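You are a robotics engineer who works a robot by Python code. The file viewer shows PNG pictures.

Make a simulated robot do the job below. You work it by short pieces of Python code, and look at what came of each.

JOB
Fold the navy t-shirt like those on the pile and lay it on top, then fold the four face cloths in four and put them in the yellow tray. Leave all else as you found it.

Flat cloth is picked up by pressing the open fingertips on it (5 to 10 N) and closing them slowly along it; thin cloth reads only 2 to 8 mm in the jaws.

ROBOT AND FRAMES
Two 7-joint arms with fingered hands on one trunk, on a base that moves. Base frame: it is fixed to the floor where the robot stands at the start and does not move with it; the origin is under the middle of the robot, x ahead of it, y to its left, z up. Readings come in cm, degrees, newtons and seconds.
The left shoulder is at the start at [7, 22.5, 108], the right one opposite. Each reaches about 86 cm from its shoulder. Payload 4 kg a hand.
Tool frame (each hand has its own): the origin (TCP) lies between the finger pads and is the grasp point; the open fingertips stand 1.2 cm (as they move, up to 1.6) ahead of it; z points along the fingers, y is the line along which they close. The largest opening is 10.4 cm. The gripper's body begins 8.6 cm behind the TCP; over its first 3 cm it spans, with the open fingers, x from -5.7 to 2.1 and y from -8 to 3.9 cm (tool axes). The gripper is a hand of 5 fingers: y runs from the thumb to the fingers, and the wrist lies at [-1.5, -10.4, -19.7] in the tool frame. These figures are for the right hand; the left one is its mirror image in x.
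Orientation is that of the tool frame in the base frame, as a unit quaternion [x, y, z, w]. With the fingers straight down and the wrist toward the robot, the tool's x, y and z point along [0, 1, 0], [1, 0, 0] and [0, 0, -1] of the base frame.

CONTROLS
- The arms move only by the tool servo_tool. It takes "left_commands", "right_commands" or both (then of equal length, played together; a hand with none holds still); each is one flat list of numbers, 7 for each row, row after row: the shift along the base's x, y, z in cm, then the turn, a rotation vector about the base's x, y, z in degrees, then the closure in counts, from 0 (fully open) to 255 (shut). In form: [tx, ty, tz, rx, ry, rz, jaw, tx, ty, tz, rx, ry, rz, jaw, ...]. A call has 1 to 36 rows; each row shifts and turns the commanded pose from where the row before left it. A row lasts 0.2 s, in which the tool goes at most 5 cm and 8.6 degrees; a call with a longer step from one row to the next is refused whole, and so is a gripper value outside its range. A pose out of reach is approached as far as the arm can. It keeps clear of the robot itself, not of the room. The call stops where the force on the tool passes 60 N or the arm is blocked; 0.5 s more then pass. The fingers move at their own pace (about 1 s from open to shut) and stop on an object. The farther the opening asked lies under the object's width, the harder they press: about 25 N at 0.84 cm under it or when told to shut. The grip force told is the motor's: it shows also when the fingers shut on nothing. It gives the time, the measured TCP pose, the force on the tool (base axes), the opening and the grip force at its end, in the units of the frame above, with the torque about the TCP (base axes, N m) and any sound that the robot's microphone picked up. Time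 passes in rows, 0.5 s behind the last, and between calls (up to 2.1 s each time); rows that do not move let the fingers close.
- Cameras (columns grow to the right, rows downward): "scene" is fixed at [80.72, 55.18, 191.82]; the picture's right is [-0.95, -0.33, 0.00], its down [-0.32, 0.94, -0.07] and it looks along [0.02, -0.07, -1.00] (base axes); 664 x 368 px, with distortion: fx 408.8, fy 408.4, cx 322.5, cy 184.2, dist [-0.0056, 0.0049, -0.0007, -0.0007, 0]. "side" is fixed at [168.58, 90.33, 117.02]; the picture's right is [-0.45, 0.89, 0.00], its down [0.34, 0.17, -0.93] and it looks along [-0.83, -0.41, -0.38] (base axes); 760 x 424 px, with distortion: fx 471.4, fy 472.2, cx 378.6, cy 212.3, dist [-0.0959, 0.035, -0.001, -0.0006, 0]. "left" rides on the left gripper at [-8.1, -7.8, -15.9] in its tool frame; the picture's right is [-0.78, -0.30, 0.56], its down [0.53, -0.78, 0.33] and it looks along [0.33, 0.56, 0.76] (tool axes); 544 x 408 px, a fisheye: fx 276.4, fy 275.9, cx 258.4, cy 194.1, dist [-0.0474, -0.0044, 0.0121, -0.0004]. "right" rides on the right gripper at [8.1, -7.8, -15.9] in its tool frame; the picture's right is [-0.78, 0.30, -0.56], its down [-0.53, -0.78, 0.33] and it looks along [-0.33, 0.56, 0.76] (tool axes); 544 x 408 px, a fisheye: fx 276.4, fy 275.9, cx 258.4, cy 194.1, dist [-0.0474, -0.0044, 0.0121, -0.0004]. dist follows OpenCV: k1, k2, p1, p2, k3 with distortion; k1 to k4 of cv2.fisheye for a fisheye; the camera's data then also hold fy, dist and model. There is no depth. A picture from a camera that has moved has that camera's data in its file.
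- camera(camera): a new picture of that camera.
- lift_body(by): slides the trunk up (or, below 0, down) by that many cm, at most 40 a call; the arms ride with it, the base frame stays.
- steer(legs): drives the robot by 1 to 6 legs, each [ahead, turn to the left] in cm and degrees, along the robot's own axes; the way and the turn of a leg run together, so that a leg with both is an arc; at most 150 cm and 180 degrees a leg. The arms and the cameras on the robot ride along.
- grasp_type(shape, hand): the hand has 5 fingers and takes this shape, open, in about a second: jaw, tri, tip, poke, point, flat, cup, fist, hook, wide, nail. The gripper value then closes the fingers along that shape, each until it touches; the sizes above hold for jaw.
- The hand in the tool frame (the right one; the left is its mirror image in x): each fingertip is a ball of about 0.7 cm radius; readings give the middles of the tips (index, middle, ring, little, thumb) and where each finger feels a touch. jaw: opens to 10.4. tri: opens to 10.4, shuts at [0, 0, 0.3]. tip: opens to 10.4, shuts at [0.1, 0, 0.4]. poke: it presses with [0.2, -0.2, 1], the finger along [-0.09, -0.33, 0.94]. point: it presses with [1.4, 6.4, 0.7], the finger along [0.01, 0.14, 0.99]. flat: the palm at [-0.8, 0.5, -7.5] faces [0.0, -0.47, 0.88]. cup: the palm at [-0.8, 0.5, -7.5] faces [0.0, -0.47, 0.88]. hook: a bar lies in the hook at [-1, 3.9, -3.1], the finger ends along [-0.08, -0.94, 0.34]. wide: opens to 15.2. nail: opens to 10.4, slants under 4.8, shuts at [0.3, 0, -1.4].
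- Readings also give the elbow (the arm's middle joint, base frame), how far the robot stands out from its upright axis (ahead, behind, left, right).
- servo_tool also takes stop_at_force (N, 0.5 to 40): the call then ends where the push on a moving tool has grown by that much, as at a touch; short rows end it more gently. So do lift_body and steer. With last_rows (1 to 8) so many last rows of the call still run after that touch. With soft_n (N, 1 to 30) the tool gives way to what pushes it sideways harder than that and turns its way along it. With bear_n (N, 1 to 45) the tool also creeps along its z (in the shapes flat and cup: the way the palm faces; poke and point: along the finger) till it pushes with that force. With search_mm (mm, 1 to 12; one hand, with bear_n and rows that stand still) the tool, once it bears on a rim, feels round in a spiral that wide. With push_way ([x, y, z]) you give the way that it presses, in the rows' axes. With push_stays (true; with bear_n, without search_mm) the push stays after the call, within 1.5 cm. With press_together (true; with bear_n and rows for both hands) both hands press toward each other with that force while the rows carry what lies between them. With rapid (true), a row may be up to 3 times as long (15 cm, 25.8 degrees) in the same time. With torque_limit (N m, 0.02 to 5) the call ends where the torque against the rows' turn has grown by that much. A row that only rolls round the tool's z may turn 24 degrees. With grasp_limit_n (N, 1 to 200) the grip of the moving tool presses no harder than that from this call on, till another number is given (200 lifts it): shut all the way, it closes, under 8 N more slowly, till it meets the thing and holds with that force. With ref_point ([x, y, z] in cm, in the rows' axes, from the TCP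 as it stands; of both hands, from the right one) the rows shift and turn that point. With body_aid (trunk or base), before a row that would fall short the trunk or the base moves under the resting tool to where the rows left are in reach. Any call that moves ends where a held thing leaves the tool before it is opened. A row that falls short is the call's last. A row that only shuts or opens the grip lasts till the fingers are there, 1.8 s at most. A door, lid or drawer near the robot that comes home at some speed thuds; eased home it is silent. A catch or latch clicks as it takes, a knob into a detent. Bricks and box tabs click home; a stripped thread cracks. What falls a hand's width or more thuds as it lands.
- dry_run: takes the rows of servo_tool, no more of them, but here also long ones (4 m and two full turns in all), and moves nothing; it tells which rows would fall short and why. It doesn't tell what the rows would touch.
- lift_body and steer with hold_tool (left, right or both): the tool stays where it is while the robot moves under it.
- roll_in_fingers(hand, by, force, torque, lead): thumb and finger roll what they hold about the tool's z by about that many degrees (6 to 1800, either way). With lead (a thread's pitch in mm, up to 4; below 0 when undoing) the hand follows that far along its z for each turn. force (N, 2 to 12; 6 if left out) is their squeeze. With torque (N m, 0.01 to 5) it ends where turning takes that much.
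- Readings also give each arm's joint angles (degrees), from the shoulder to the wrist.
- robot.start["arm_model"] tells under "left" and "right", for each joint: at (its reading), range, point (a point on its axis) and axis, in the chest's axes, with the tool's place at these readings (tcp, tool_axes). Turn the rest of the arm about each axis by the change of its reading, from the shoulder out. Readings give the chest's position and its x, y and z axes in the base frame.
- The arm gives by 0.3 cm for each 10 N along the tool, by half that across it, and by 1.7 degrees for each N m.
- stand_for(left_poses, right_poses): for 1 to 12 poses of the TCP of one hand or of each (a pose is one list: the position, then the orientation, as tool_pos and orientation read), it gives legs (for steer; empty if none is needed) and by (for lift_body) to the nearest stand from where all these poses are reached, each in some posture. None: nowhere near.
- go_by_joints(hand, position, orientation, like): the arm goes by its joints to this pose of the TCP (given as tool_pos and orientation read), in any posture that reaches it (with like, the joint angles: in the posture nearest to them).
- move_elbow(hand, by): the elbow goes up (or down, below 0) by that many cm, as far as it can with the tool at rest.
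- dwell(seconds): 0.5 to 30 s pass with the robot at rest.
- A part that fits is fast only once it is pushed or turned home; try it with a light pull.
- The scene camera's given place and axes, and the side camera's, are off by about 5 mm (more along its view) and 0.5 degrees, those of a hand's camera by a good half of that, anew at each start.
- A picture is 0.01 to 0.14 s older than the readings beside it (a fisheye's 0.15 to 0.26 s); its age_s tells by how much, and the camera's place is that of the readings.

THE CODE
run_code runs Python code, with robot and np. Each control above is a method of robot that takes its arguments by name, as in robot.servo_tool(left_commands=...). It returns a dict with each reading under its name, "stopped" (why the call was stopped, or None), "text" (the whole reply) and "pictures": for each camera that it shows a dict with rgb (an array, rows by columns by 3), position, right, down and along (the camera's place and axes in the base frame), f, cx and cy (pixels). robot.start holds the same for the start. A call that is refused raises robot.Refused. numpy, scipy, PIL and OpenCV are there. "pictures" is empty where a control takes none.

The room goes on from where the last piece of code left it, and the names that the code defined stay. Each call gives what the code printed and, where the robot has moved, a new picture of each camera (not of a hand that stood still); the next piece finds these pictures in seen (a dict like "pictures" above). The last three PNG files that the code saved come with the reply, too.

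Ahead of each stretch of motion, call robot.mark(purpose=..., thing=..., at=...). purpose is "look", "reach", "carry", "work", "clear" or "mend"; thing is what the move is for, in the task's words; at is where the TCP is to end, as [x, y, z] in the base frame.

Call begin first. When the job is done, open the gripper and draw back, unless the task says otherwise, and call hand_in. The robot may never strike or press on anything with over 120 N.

Request:
begin()

```text
The code runs in /workdir/runs/start0.
clock: 0.0
left_tool_pos: [35.72, 49.54, 102.33]
left_orientation: [0.707, 0.707, -0.001, 0.001]
left_ft_force: [0.0, 0.0, 0.0]
left_torque: [0.0, 0.0, 0.0]
left_grip_width: 10.37
left_grip_force: 0.2
left_shape: jaw
left_fingertips: [[-0.51, 5.85, 0.23], [1.13, 5.93, 0.38], [2.82, 6.0, 0.02], [4.3, 5.68, -1.94], [0.0, -5.9, 0.2]]
left_joint angles: [-7.3, 68.3, 57.6, 117.4, 81.1, -106.7, 9.1]
left_elbow: [6.7, 53.8, 97.3]
right_tool_pos: [50.69, 4.53, 104.09]
right_orientation: [0.707, 0.707, 0.0, 0.0]
right_ft_force: [0.0, 0.0, 0.0]
right_torque: [0.0, 0.0, 0.0]
right_grip_width: 10.37
right_grip_force: 0.1
right_shape: jaw
right_fingertips: [[0.6, 5.81, 0.27], [-1.03, 5.9, 0.35], [-2.84, 5.93, 0.07], [-4.25, 5.66, -1.89], [0.05, -5.89, 0.19]]
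right_joint angles: [105.8, 11.8, -79.2, 98.6, -109.7, 98.8, -96.6]
right_elbow: [38.4, -27.3, 117.3]
trunk travel left (down, up): [-57.5, 36.5]
robot x, y, heading: [-0.24, -0.35, 0.2]
stands out: [58.0, 27.0, 60.0, 33.0]
chest position: [0.02, 0.02, 107.99]
chest axes: [[1.0, 0.0, -0.0001], [0.0, 1.0, -0.0002], [0.0001, 0.0002, 1.0]]
at 0 s; pictures: scene, right, left, side
```

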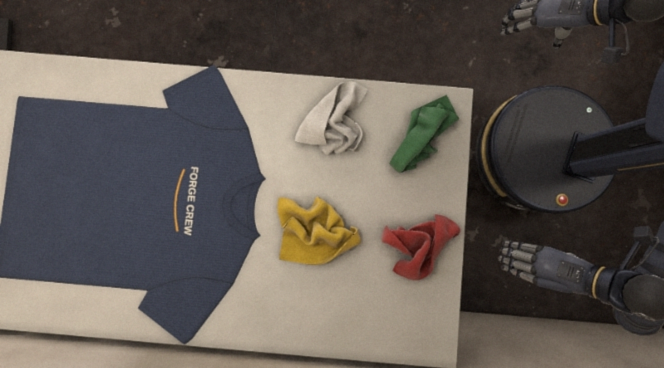

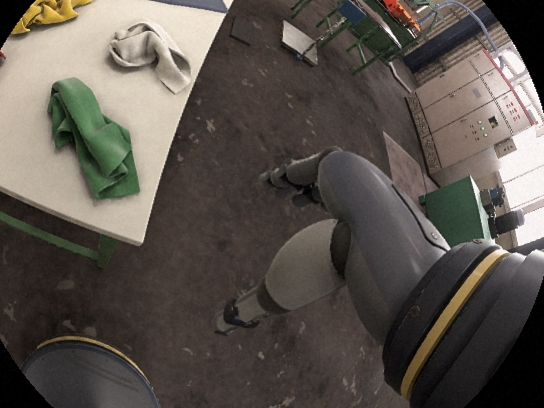

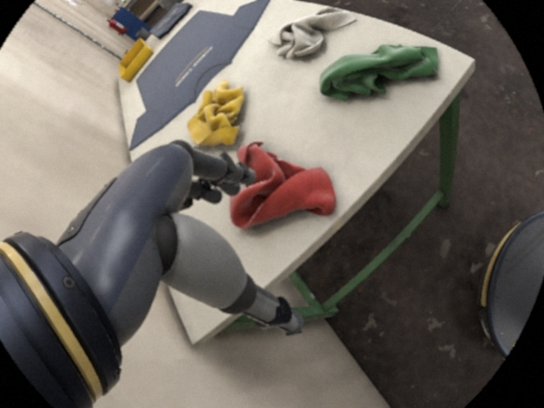

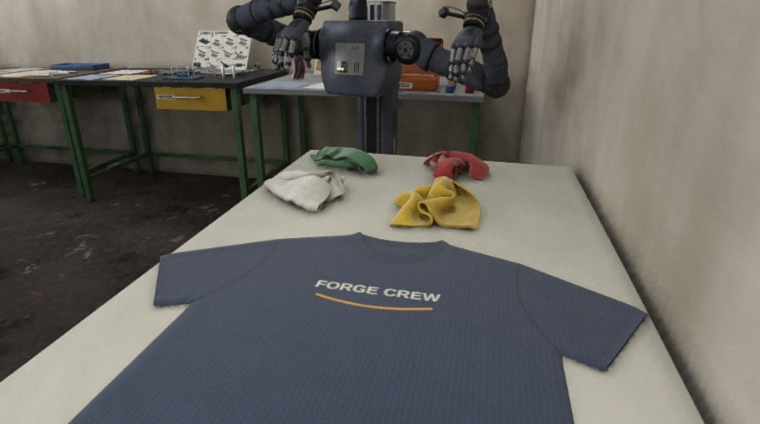

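```python
import os, json
print(os.getcwd(), os.listdir('.'))
print(robot.start.keys())
for k,v in robot.start['pictures'].items():
    print(k, {a:(b if a!='rgb' else b.shape) for a,b in v.items()})
print(robot.start['arm_model'])
print([m for m in dir(robot) if not m.startswith('_')])
from PIL import Image
for k in ['scene','left','side']:
    im=Image.fromarray(robot.start['pictures'][k]['rgb'])
    im.resize((im.width*2,im.height*2),Image.LANCZOS).save(f'big_{k}.png')
```

```text
/workdir/runs/start0 ['now.json', '.link', '.new', '.mark', '.shown', 'printed.txt', 'pics']
dict_keys(['stopped', 'text', 'clock', 'left_tool_pos', 'left_orientation', 'left_ft_force', 'left_torque', 'left_grip_width', 'left_grip_force', 'left_shape', 'left_fingertips', 'left_joint angles', 'left_elbow', 'right_tool_pos', 'right_orientation', 'right_ft_force', 'right_torque', 'right_grip_width', 'right_grip_force', 'right_shape', 'right_fingertips', 'right_joint angles', 'right_elbow', 'trunk travel left (down, up)', 'robot x, y, heading', 'stands out', 'chest position', 'chest axes', 'pictures', 'arm_model'])
scene {'position': array([ 80.72,  55.18, 191.82]), 'right': array([-0.9456, -0.3252,  0.    ]), 'down': array([-0.3243,  0.9432, -0.0718]), 'along': array([ 0.0234, -0.0679, -0.9974]), 'f': 408.8, 'cx': 322.5, 'cy': 184.2, 'fy': 408.4, 'dist': array([-0.0056,  0.0049, -0.0007, -0.0007,  0.    ]), 'model': 'radial', 'age_s': 0.029, 'rgb': (368, 664, 3)}
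right {'position': array([ 42.75,  12.56, 119.96]), 'right': array([ 0.2964, -0.7768,  0.5556]), 'down': array([-0.7764, -0.5348, -0.3335]), 'along': array([ 0.5563, -0.3325, -0.7616]), 'f': 276.4, 'cx': 258.4, 'cy': 194.1, 'fy': 275.9, 'dist': array([-0.0474, -0.0044,  0.0121, -0.0004]), 'model': 'fisheye', 'age_s': 0.221, 'rgb': (408, 544, 3)}
left {'position': array([ 27.83,  41.5 , 118.41]), 'right': array([-0.2949, -0.7767, -0.5566]), 'down': array([-0.7768,  0.534 , -0.3337]), 'along': array([ 0.5564,  0.3339, -0.7609]), 'f': 276.4, 'cx': 258.4, 'cy': 194.1, 'fy': 275.9, 'dist': array([-0.0474, -0.0044,  0.0121, -0.0004]), 'model': 'fisheye', 'age_s': 0.214, 'rgb': (408, 544, 3)}
side {'position': array([168.58,  90.33, 117.02]), 'right': array([-0.4474,  0.8943,  0.    ]), 'down': array([ 0.3395,  0.1698, -0.9251]), 'along': array([-0.8274, -0.4139, -0.3796]), 'f': 471.4, 'cx': 378.6, 'cy': 212.3, 'fy': 472.2, 'dist': array([-0.0959,  0.035 , -0.001 , -0.0006,  0.    ]), 'model': 'radial', 'age_s': 0.029, 'rgb': (424, 760, 3)}
{'left': {'at': [-7.29, 68.28, 57.56, 117.44, 81.09, -106.69, 9.11], 'range': [[-66.0, 170.0], [-23.0, 147.0], [-147.0, 147.0], [2.0, 144.0], [-164.0, 164.0], [-115.0, 115.0], [-172.0, 172.0]], 'point': [[6.98, 15.48, 0.01], [6.98, 22.48, 0.01], [6.52, 31.67, -3.62], [6.7, 53.76, -10.68], [12.97, 54.2, -2.75], [25.24, 51.02, 14.1], [28.55, 51.01, 9.71]], 'axis': [[0.0, -1.0, -0.0002], [0.9919, 0.0, -0.1267], [0.0469, -0.9291, 0.3669], [0.774, -0.1984, -0.6013], [-0.582, 0.151, -0.799], [-0.1264, -0.9875, -0.0945], [-0.6022, 0.0007, 0.7983]], 'slides': [False, False, False, False, False, False, False], 'tcp': [35.7, 49.5, -5.62], 'tool_axes': [[0.0, 1.0, -0.0009], [1.0, 0.0, 0.0005], [0.0005, -0.0009, -1.0]]}, 'right': {'at': [105.83, 11.78,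 -79.22, 98.6, -109.73, 98.8, -96.65], 'range': [[-66.0, 170.0], [-23.0, 147.0], [-147.0, 147.0], [2.0, 144.0], [-164.0, 164.0], [-115.0, 115.0], [-172.0, 172.0]], 'point': [[6.98, -15.52, 0.0], [6.98, -22.52, 0.0], [16.31, -24.55, 2.65], [38.35, -27.34, 9.29], [40.25, -17.72, 11.8], [40.23, 2.97, 15.85], [43.54, 2.97, 11.46]], 'axis': [[0.0, -1.0, -0.0002], [0.273, 0.0002, -0.962], [0.9418, -0.2042, 0.2672], [-0.3049, -0.1833, 0.9346], [-0.0006, 0.9813, 0.1923], [-0.7935, 0.1166, -0.5973], [0.6014, 0.001, -0.7989]], 'slides': [False, False, False, False, False, False, False], 'tcp': [50.67, 4.49, -3.88], 'tool_axes': [[0.0001, 1.0, 0.0013], [1.0, -0.0001, -0.0005], [-0.0005, 0.0013, -1.0]]}}
['Refused', 'start']
at 0 s; pictures: big_scene.png, big_left.png, big_side.png
```

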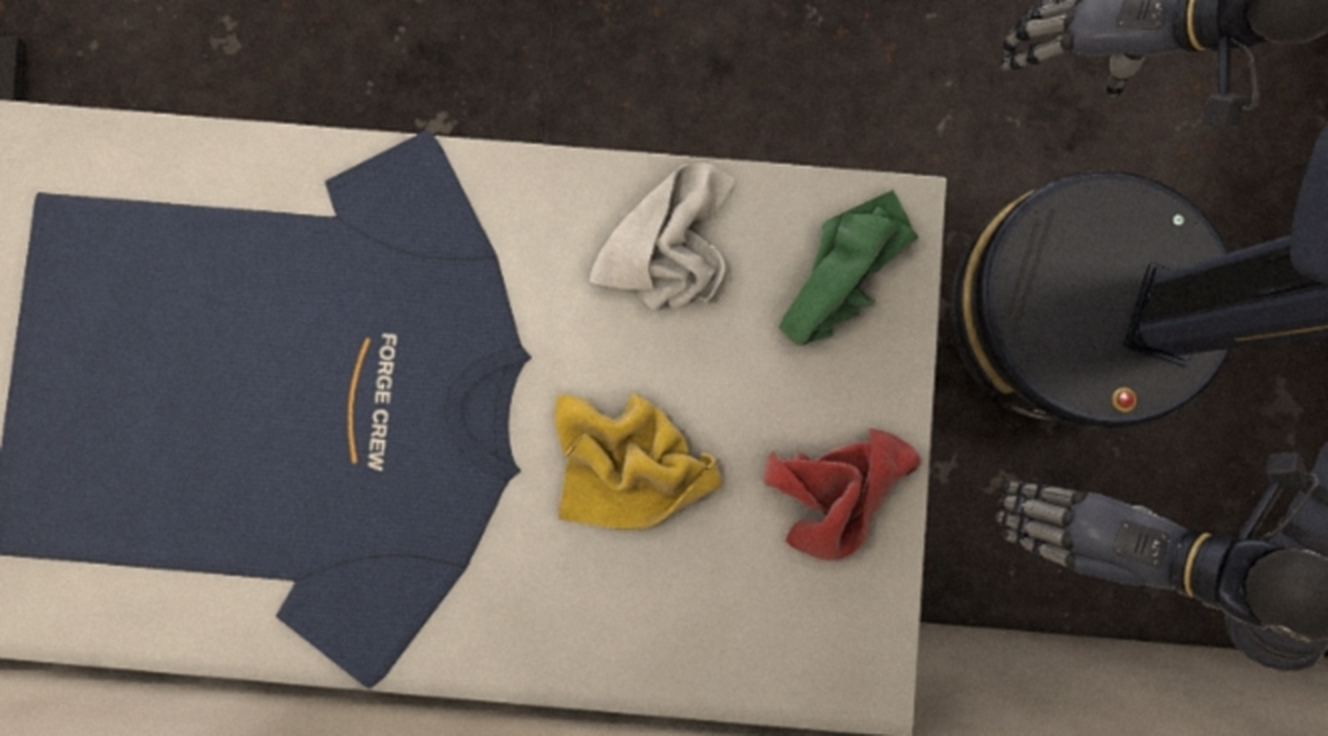

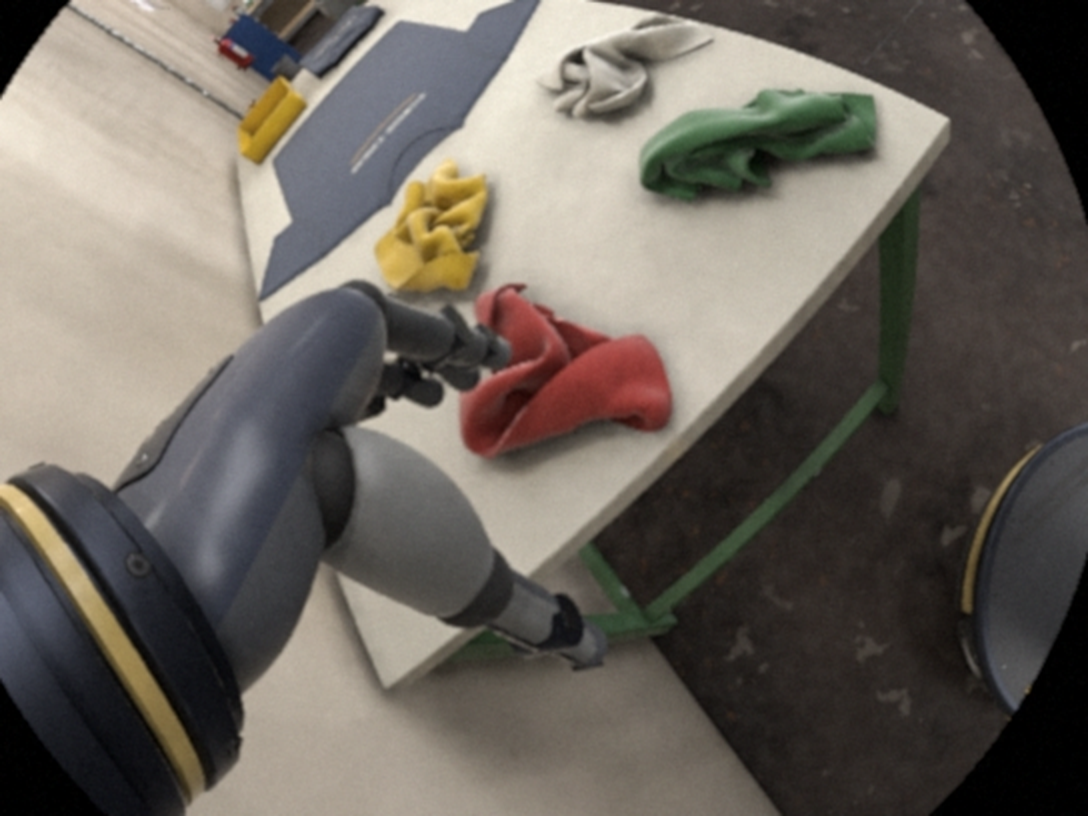

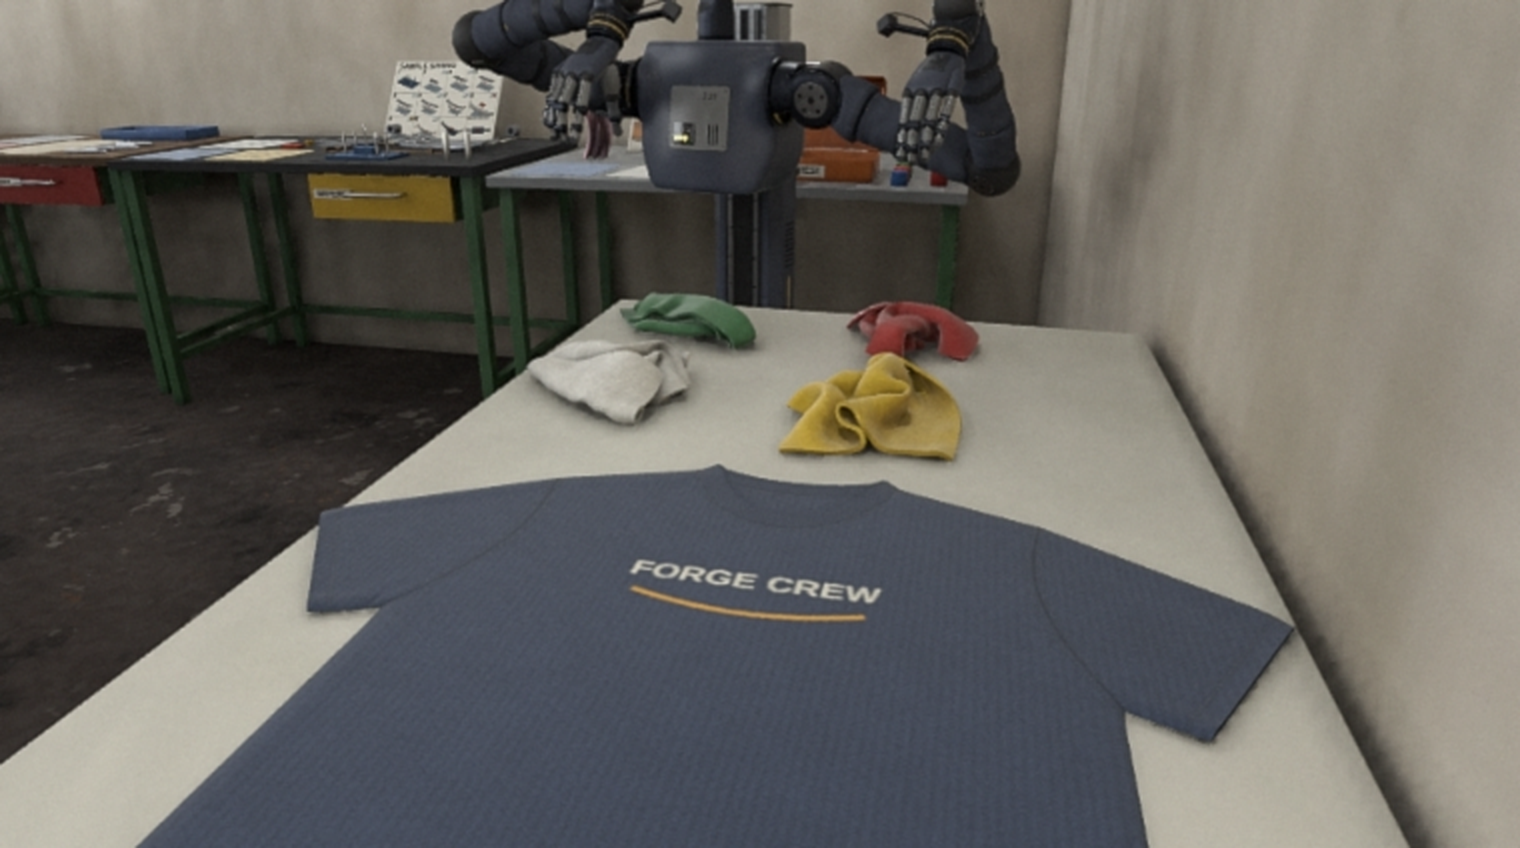

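```python
import cv2, numpy as np
from scipy.spatial.transform import Rotation as Rot
from PIL import Image, ImageDraw
np.set_printoptions(precision=2, suppress=True, linewidth=160)
def Kof(c): return np.array([[c['f'],0,c['cx']],[0,c.get('fy',c['f']),c['cy']],[0,0,1.]])
def Rof(c): return np.stack([c['right'],c['down'],c['along']],1)
def rays(c,uv):
    uv=np.asarray(uv,float).reshape(-1,1,2)
    if c['model']=='fisheye':
        d=np.array(c['dist'],float)
        m=(uv.reshape(-1,2)-[c['cx'],c['cy']])/[c['f'],c['fy']]
        td=np.linalg.norm(m,axis=1); t=td.copy()
        for _ in range(20):
            t=t-(t*(1+d[0]*t**2+d[1]*t**4+d[2]*t**6+d[3]*t**8)-td)/(1+3*d[0]*t**2+5*d[1]*t**4+7*d[2]*t**6+9*d[3]*t**8)
        v=np.c_[m/np.maximum(td,1e-9)[:,None]*np.sin(t)[:,None],np.cos(t)]
    else:
        n=cv2.undistortPoints(uv,Kof(c),np.array(c['dist'],float)).reshape(-1,2)
        v=np.c_[n,np.ones(len(n))]
    v=v@Rof(c).T
    return v/np.linalg.norm(v,axis=1)[:,None]
def onz(c,uv,z):
    r=rays(c,uv); p=np.array(c['position'])
    return p+r*((z-p[2])/r[:,2])[:,None]
def proj(c,P):
    P=np.asarray(P,float).reshape(-1,3)
    q=(P-np.array(c['position']))@Rof(c)
    d=np.array(c['dist'],float)
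    if c['model']=='fisheye':
        r=np.linalg.norm(q[:,:2],axis=1); t=np.arctan2(r,q[:,2])
        td=t*(1+d[0]*t**2+d[1]*t**4+d[2]*t**6+d[3]*t**8)
        td=np.where(t>1.5,10,td)
        m=q[:,:2]/np.maximum(r,1e-9)[:,None]*td[:,None]
    else:
        x=q[:,0]/q[:,2]; y=q[:,1]/q[:,2]; r2=x*x+y*y
        k=1+d[0]*r2+d[1]*r2**2+d[4]*r2**3
        m=np.c_[x*k+2*d[2]*x*y+d[3]*(r2+2*x*x), y*k+d[2]*(r2+2*y*y)+2*d[3]*x*y]
        m[(q[:,2]<=0)|(r2>2.5)]=100
    return m*[c['f'],c['fy']]+[c['cx'],c['cy']]
def tri(obs):
    A=np.zeros((3,3));b=np.zeros(3);L=[]
    for c,uv in obs:
        r=rays(c,uv)[0];p=np.array(c['position']);M=np.eye(3)-np.outer(r,r);A+=M;b+=M@p;L.append((M,p))
    X=np.linalg.solve(A,b)
    return X,[round(float(np.linalg.norm(M@(X-p))),2) for M,p in L]
P0=robot.start['pictures']
sc,sd,lf,rt=P0['scene'],P0['side'],P0['left'],P0['right']
print('corner R',tri([(sc,(472.6,88.8)),(sd,(310.5,149.5)),(lf,(474.5,59.5)),(rt,(143,241))]))
print('corner L',tri([(sc,(456,367.5)),(sd,(571,166.5)),(lf,(193,343))]))
for n,a,b in [('neckR',(265.3,178.5),(360,232)),('neckL',(260,236.5),(443.5,240.5)),('slvR top',(214.5,65),(160.5,255.5)),('slvR bot',(163,91.5),(153.5,305)),('pitR',(167.5,107.5),(190,304)),('slvL top',(185,343.5),(647,314)),('slvL bot',(138.5,307.5),(606,371)),('pitL',(147,290),(562.5,355.5))]:
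    print(n,tri([(sc,a),(sd,b)]))
```

```text
corner R (array([52.86,  9.33, 80.6 ]), [0.47, 0.27, 0.1, 0.35])
corner L (array([34.44, 82.49, 80.29]), [0.56, 0.34, 0.44])
neckR (array([98.61, 51.31, 80.22]), [0.12, 0.12])
neckL (array([94.77, 66.55, 80.07]), [0.03, 0.03])
slvR top (array([122.66,  25.85,  80.39]), [0.03, 0.03])
slvR bot (array([133.64,  37.55,  80.43]), [0.04, 0.04])
pitR (array([130.83,  41.49,  80.23]), [0.14, 0.14])
slvL top (array([104.19,  99.94,  79.85]), [0.02, 0.02])
slvL bot (array([119.27,  95.13,  79.94]), [0.01, 0.01])
pitL (array([118.71,  90.06,  80.06]), [0.06, 0.06])
at 0 s; pictures: none, as the robot has not moved
```

```python
ZT=80.1
a=onz(sc,[(472.6,88.8),(0,50),(456,367.5),(0,329.5)],ZT); print(a)
d=a[1]-a[0]; print(np.degrees(np.arctan2(d[1],d[0]))); d=a[3]-a[2]; print(np.degrees(np.arctan2(d[1],d[0])))
TH=np.radians(14.2); C0=np.array([52.8,9.2])
U=np.array([np.cos(TH),np.sin(TH),0]); V=np.array([-np.sin(TH),np.cos(TH),0]); Z=np.array([0,0,1.])
def W(u,v,h=0): return np.array([C0[0],C0[1],ZT])+u*U+v*V+h*Z
def T(P):
    P=np.asarray(P,float); d=P-np.array([C0[0],C0[1],ZT])
    return np.stack([d@U,d@V,d[...,2]],-1)
def ortho(c,u0,u1,v0,v1,s=6,h=0,grid=10,name=None,gain=1.0,marks=()):
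    # picture: u to the right, v upward (as seen by a robot on the v<0 side)
    us=u0+(np.arange(int((u1-u0)*s))+.5)/s; vs=v1-(np.arange(int((v1-v0)*s))+.5)/s
    uu,vv=np.meshgrid(us,vs)
    P=W(0,0,h)+uu[...,None]*U+vv[...,None]*V
    m=proj(c,P.reshape(-1,3)).reshape(uu.shape+(2,)).astype(np.float32)
    im=cv2.remap(c['rgb'],m[...,0],m[...,1],cv2.INTER_CUBIC)
    if gain!=1: im=np.clip(im.astype(float)*gain,0,255).astype(np.uint8)
    if not grid: 
        if name: Image.fromarray(im).save(name)
        return im
    I=Image.fromarray(im); D=ImageDraw.Draw(I,'RGBA')
    for u in np.arange(np.ceil(u0/grid)*grid,u1,grid):
        D.line([((u-u0)*s,0),((u-u0)*s,I.height)],fill=(0,255,255,55)); D.text(((u-u0)*s+2,2),f'{u:g}',fill=(0,255,255,255))
    for v in np.arange(np.ceil(v0/grid)*grid,v1,grid):
        D.line([(0,(v1-v)*s),(I.width,(v1-v)*s)],fill=(0,255,255,55)); D.text((2,(v1-v)*s-11),f'{v:g}',fill=(0,255,255,255))
    for (u,v) in marks:
        x,y=(u-u0)*s,(v1-v)*s; D.ellipse([x-3,y-3,x+3,y+3],outline=(255,0,255,255))
    if name: I.save(name)
    return I
ortho(sc,-5,135,-8,85,s=9,name='o_scene.png')
ortho(lf,-5,230,-20,95,s=6,name='o_left.png')
im=Image.fromarray(lf['rgb']).crop((100,0,280,110)).resize((1260,770),Image.BICUBIC); im.save('crop_left.png')
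print(T(a))
```

```text
[[ 52.41   8.71  80.1 ]
 [181.13  41.3   80.1 ]
 [ 33.82  82.32  80.1 ]
 [152.13 112.52  80.1 ]]
14.210412481429012
14.320606813166583
[[ -0.5   -0.38   0.  ]
 [132.28  -0.36   0.  ]
 [ -0.47  75.54   0.  ]
 [121.64  75.8    0.  ]]
at 0 s; pictures: o_scene.png, o_left.png, crop_left.png
```

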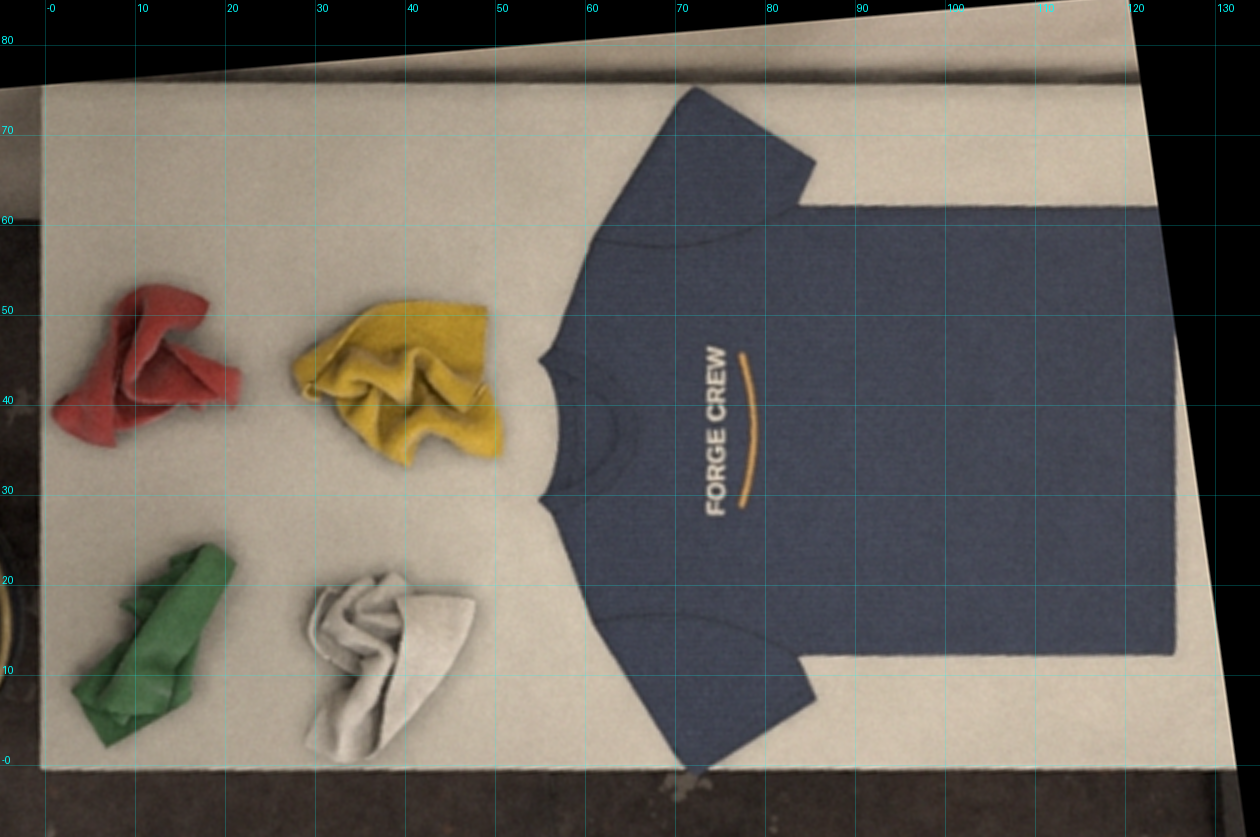

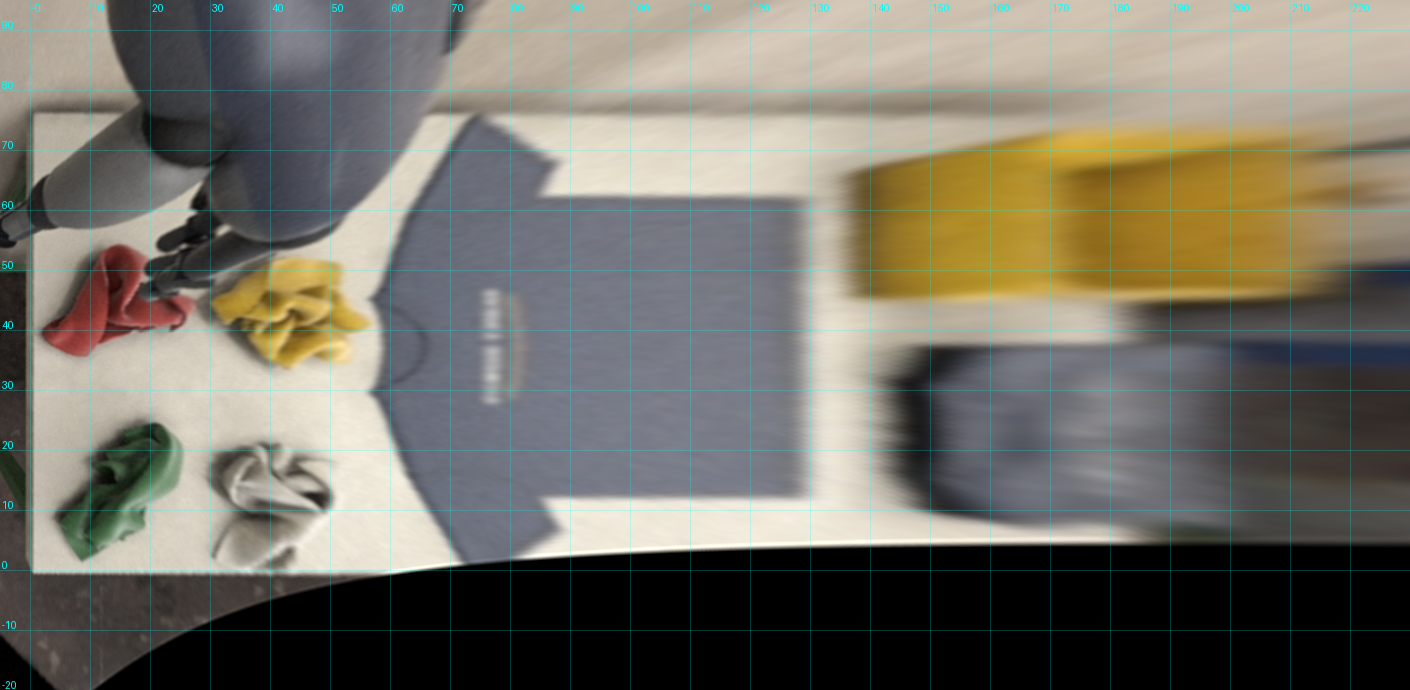

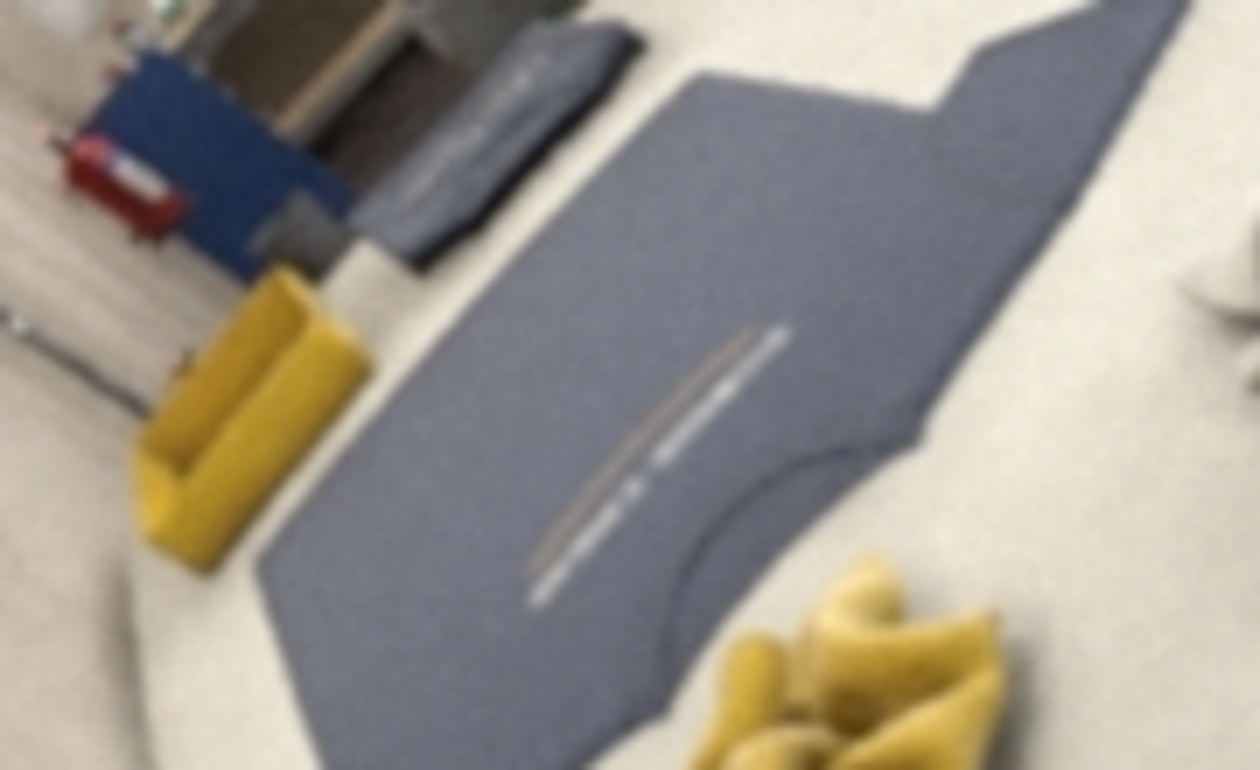

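```python
ortho(rt,-90,300,-220,60,s=3,h=-ZT,grid=20,name='o_floor_r.png',gain=1.6)
ortho(sc,-90,300,-220,60,s=3,h=-ZT,grid=20,name='o_floor_s.png',gain=2)
im=Image.fromarray(rt['rgb']); im.resize((im.width*2,im.height*2),Image.LANCZOS).save('big_right.png')
print(T([0,0,0]))
```

```text
[-53.44   4.03 -80.1 ]
at 0 s; pictures: o_floor_r.png, o_floor_s.png, big_right.png
```

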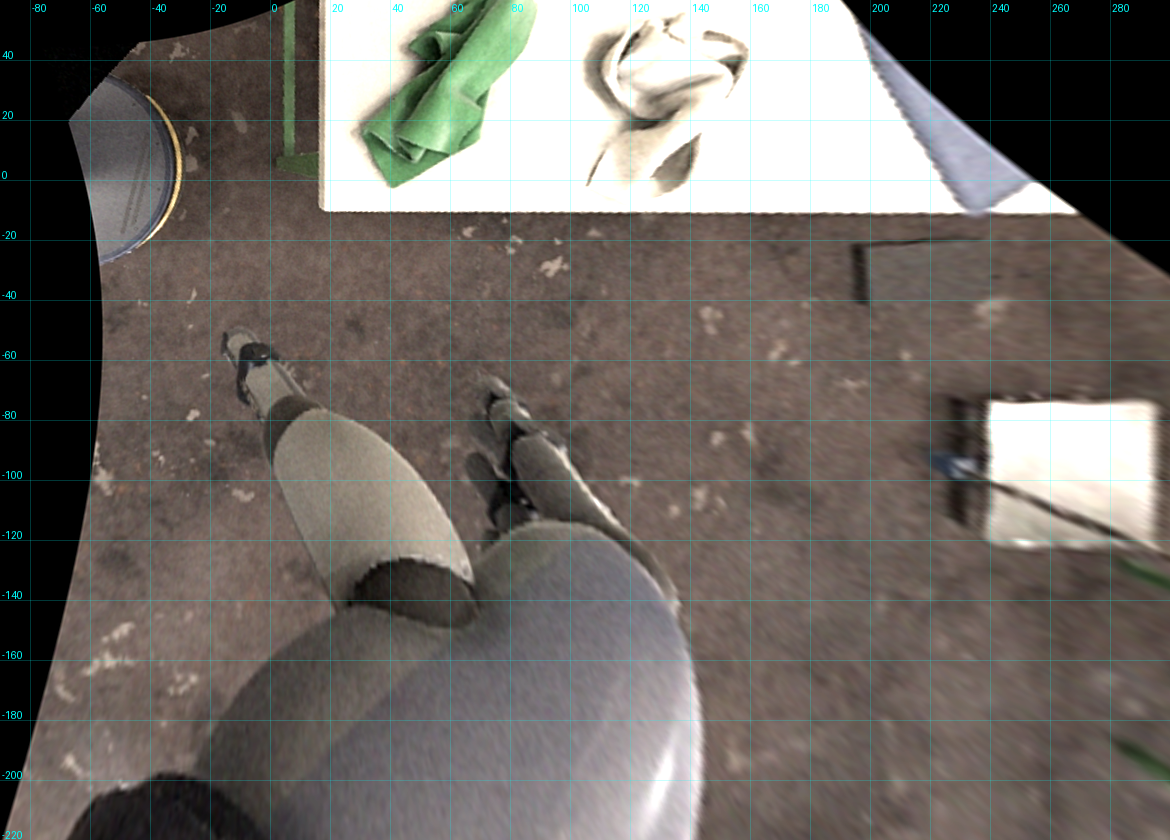

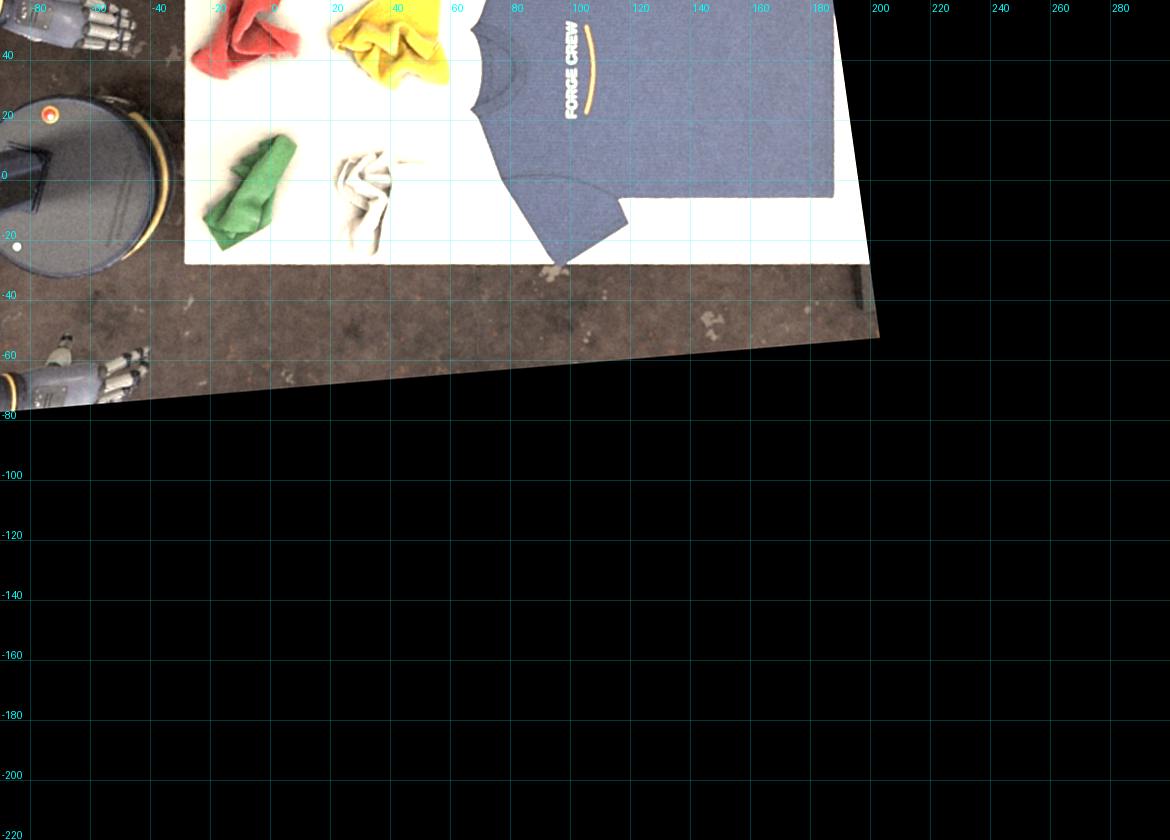

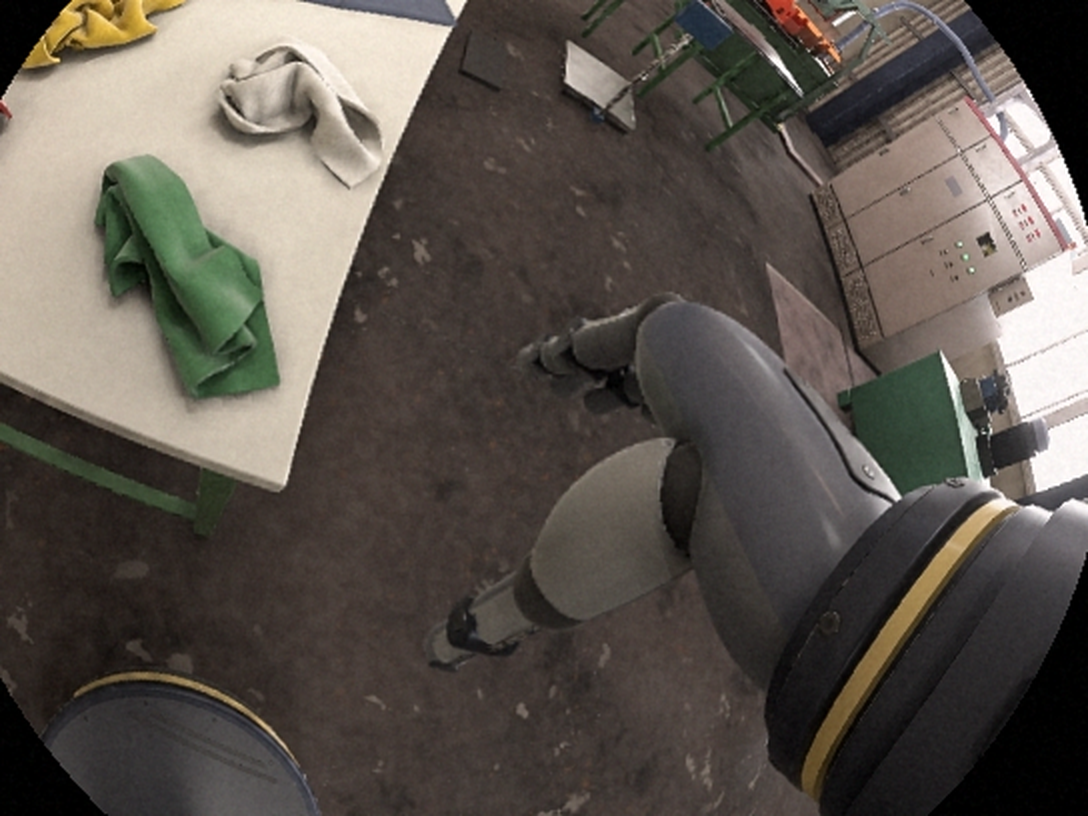

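```python
def sim_legs(p,legs):
    u,v,h=p
    for d,a in legs:
        if abs(a)<1e-6: u+=d*np.cos(np.radians(h)); v+=d*np.sin(np.radians(h))
        else:
            R=d/np.radians(a); h2=h+a
            u+=R*(np.sin(np.radians(h2))-np.sin(np.radians(h))); v-=R*(np.cos(np.radians(h2))-np.cos(np.radians(h))); h=h2
    return np.array([u,v,h])
def basepose(r):
    x,y,h=r['robot x, y, heading']; t=T([x,y,0]); return np.array([t[0],t[1],h-np.degrees(TH)])
def show(r):
    print('t',r['clock'],'stopped',r['stopped'],'base',basepose(r),'chest z',r['chest position'][2])
    for s in ['left','right']:
        print(' ',s,'uvh',T(r[s+'_tool_pos']),'F',r[s+'_ft_force'],'w',r[s+'_grip_width'],'gf',r[s+'_grip_force'],'q',r[s+'_joint angles'],'elb',T(r[s+'_elbow']))
print(onz(sc,[(646,100)],92),onz(sc,[(571,152)],28))
legs=[[10,-50],[78.7,64],[73.5,0]]
print(sim_legs(basepose(robot.start),legs))
robot.mark(purpose='reach',thing='navy t-shirt',at=list(W(126,8,22)))
r=robot.steer(legs=legs); show(r); print(r['text'])
```

```text
[[13.65  2.3  92.  ]] [[-6.39 -1.04 28.  ]]
[ 90.59 -41.91   0.  ]
t 10.4 stopped None base [ 90.61 -44.02  -0.9 ] chest z 107.99
  left uvh [127.11   5.37  22.23] F [0.2, -0.2, 0.6] w 10.37 gf 0.0 q [-7.2, 68.3, 57.5, 117.4, 81.1, -106.7, 9.1] elb [98.16 10.03 17.2 ]
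  right uvh [141.49 -39.84  23.99] F [0.3, 0.2, -1.4] w 10.37 gf 0.0 q [105.9, 11.8, -79.2, 98.5, -109.7, 98.8, -96.7] elb [128.7  -71.46  37.2 ]
clock: 10.4
left_tool_pos: [174.71, 45.59, 102.33]
left_orientation: [0.62, 0.785, -0.001, 0.001]
left_ft_force: [0.2, -0.2, 0.6]
left_torque: [0.05, 0.05, 0.01]
left_grip_width: 10.37
left_grip_force: 0.0
left_shape: jaw
left_fingertips: [[-0.51, 5.85, 0.23], [1.13, 5.93, 0.38], [2.82, 6.0, 0.02], [4.3, 5.68, -1.94], [0.0, -5.9, 0.2]]
left_joint angles: [-7.2, 68.3, 57.5, 117.4, 81.1, -106.7, 9.1]
left_elbow: [145.5, 43.0, 97.3]
right_tool_pos: [199.74, 5.29, 104.09]
right_orientation: [0.62, 0.785, -0.001, -0.001]
right_ft_force: [0.3, 0.2, -1.4]
right_torque: [0.04, -0.04, -0.06]
right_grip_width: 10.37
right_grip_force: 0.0
right_shape: jaw
right_fingertips: [[0.6, 5.81, 0.27], [-1.03, 5.9, 0.35], [-2.84, 5.93, 0.07], [-4.25, 5.66, -1.89], [0.05, -5.89, 0.19]]
right_joint angles: [105.9, 11.8, -79.2, 98.5, -109.7, 98.8, -96.7]
right_elbow: [195.1, -28.5, 117.3]
trunk travel left (down, up): [-57.5, 36.5]
robot x, y, heading: [151.44, -11.25, 13.3]
stands out: [58.0, 27.0, 60.0, 33.0]
chest position: [151.47, -10.86, 107.99]
chest axes: [[0.9727, 0.232, -0.0005], [-0.232, 0.9727, -0.0001], [0.0005, 0.0002, 1.0]]
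cut short: leg 2
at 10 s; pictures: scene, right, left, side
```

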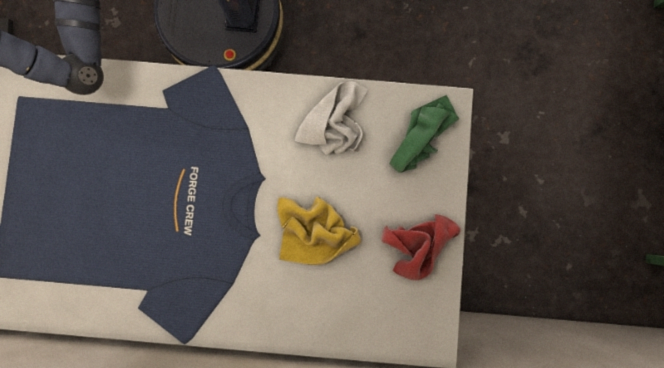

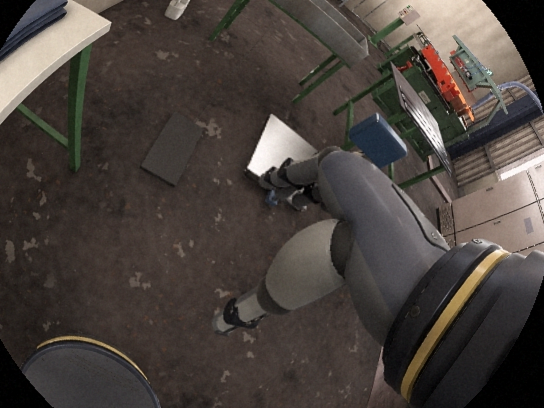

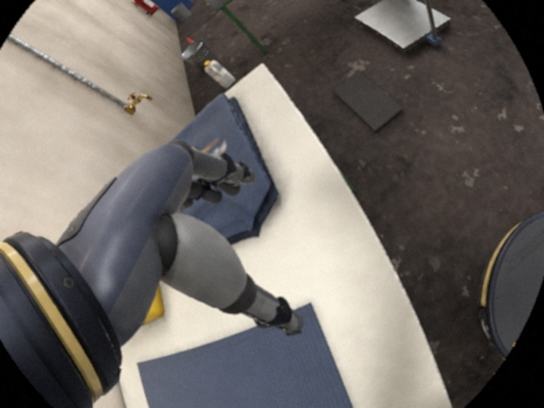

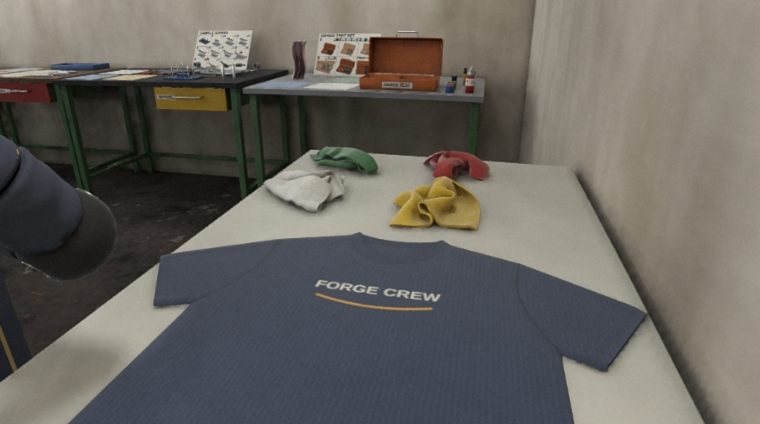

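```python
def avgcam(name,n=6):
    ims=[];c=None
    for i in range(n):
        c=robot.camera(camera=name)['pictures'][name]; ims.append(c['rgb'].astype(float))
    c=dict(c); c['rgb']=np.clip(np.mean(ims,0),0,255).astype(np.uint8); return c
L1=avgcam('left'); R1=avgcam('right')
ortho(L1,115,190,-5,70,s=12,h=4,grid=5,name='o_pile.png',gain=1.2)
Image.fromarray(L1['rgb']).crop((140,50,330,260)).resize((950,1050),Image.BICUBIC).save('crop_left.png')
Image.fromarray(np.clip(R1['rgb']*1.5,0,255).astype(np.uint8)).crop((0,0,130,90)).resize((1040,720),Image.BICUBIC).save('crop_right.png')
print(T(L1['position']),T(R1['position']))
```

```text
[119.14  -2.56  38.3 ] [133.67 -31.67  39.85]
at 10 s; pictures: o_pile.png, crop_left.png, crop_right.png
```

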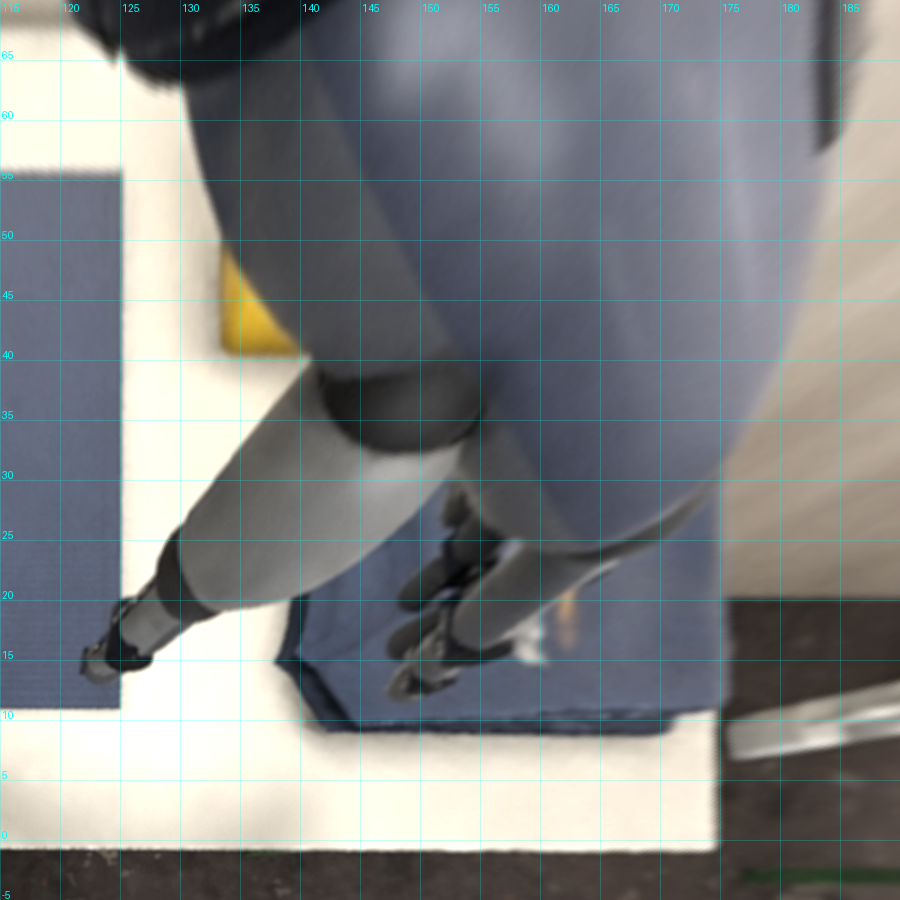

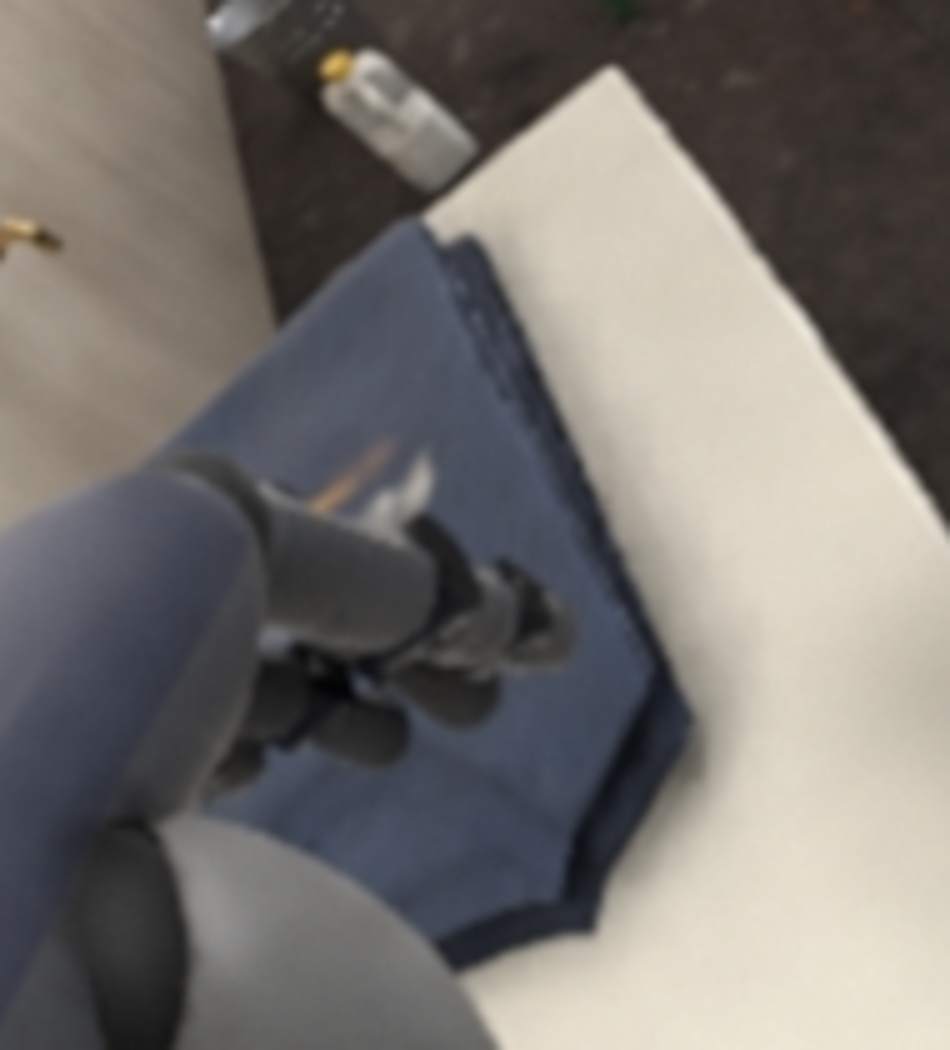

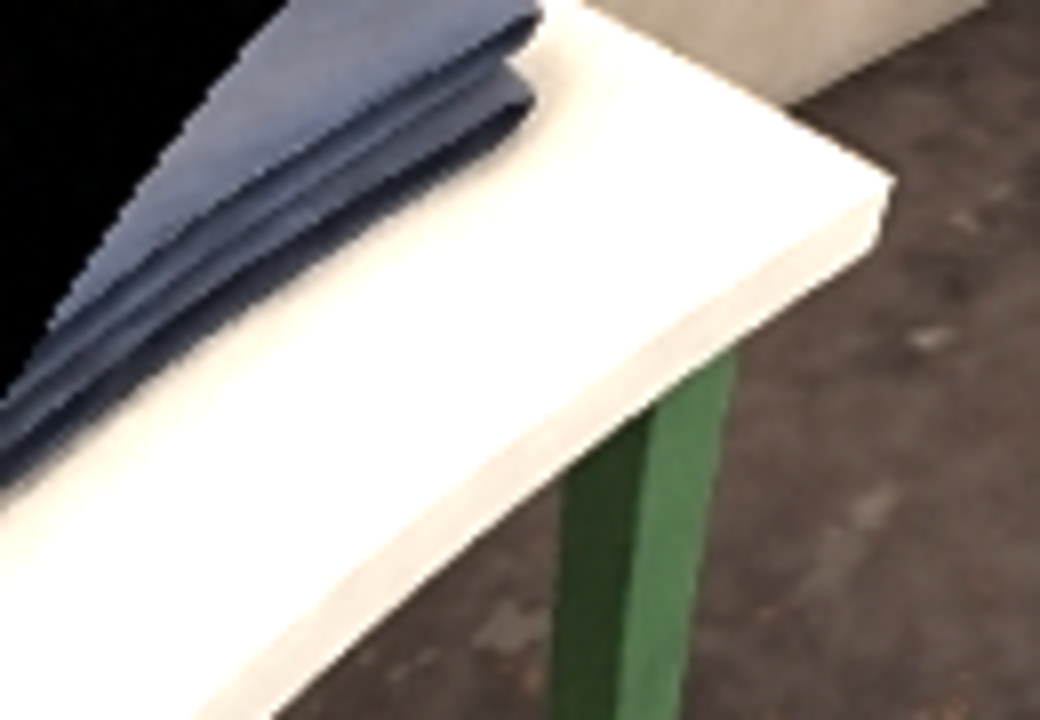

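```python
X,e=tri([(L1,(224,93)),(R1,(67.5,0.8))]); print(T(X),e)
X,e=tri([(L1,(234.4,97.6)),(R1,(66.6,12.5))]); print(T(X),e)
X,e=tri([(L1,(262.5,63.2)),(R1,(111.6,22.6))]); print('table corner',T(X),e)
robot.mark(purpose='reach',thing='navy t-shirt',at=list(W(98,17,22)))
r=robot.steer(legs=[[0,28]]); show(r)
L2=avgcam('left'); R2=avgcam('right')
ortho(L2,115,190,-5,80,s=12,h=4,grid=5,name='o_pile.png',gain=1.1)
ortho(R2,115,190,-5,80,s=12,h=4,grid=5,name='o_pile_r.png',gain=1.2)
print(T(L2['position']),T(R2['position']))
```

```text
[174.74  10.75   3.63] [0.21, 0.21]
[174.1    9.75   1.02] [0.24, 0.24]
table corner [179.82  -0.75   0.07] [0.34, 0.34]
t 12.6 stopped None base [ 91.07 -43.74  27.6 ] chest z 107.99
  left uvh [99.73 16.8  22.22] F [-0.9, 0.4, 0.9] w 10.37 gf 0.0 q [-7.2, 68.3, 57.4, 117.4, 81.1, -106.7, 9.2] elb [72.08  7.24 17.2 ]
  right uvh [133.62 -16.29  24.05] F [-0.9, -0.6, -0.6] w 10.37 gf 0.0 q [105.9, 11.7, -79.2, 98.5, -109.7, 98.8, -96.7] elb [137.28 -50.21  37.2 ]
[96.43  6.08 38.3 ] [122.84 -12.71  39.91]
at 13 s; pictures: scene, right, left, side, o_pile.png, o_pile_r.png
```

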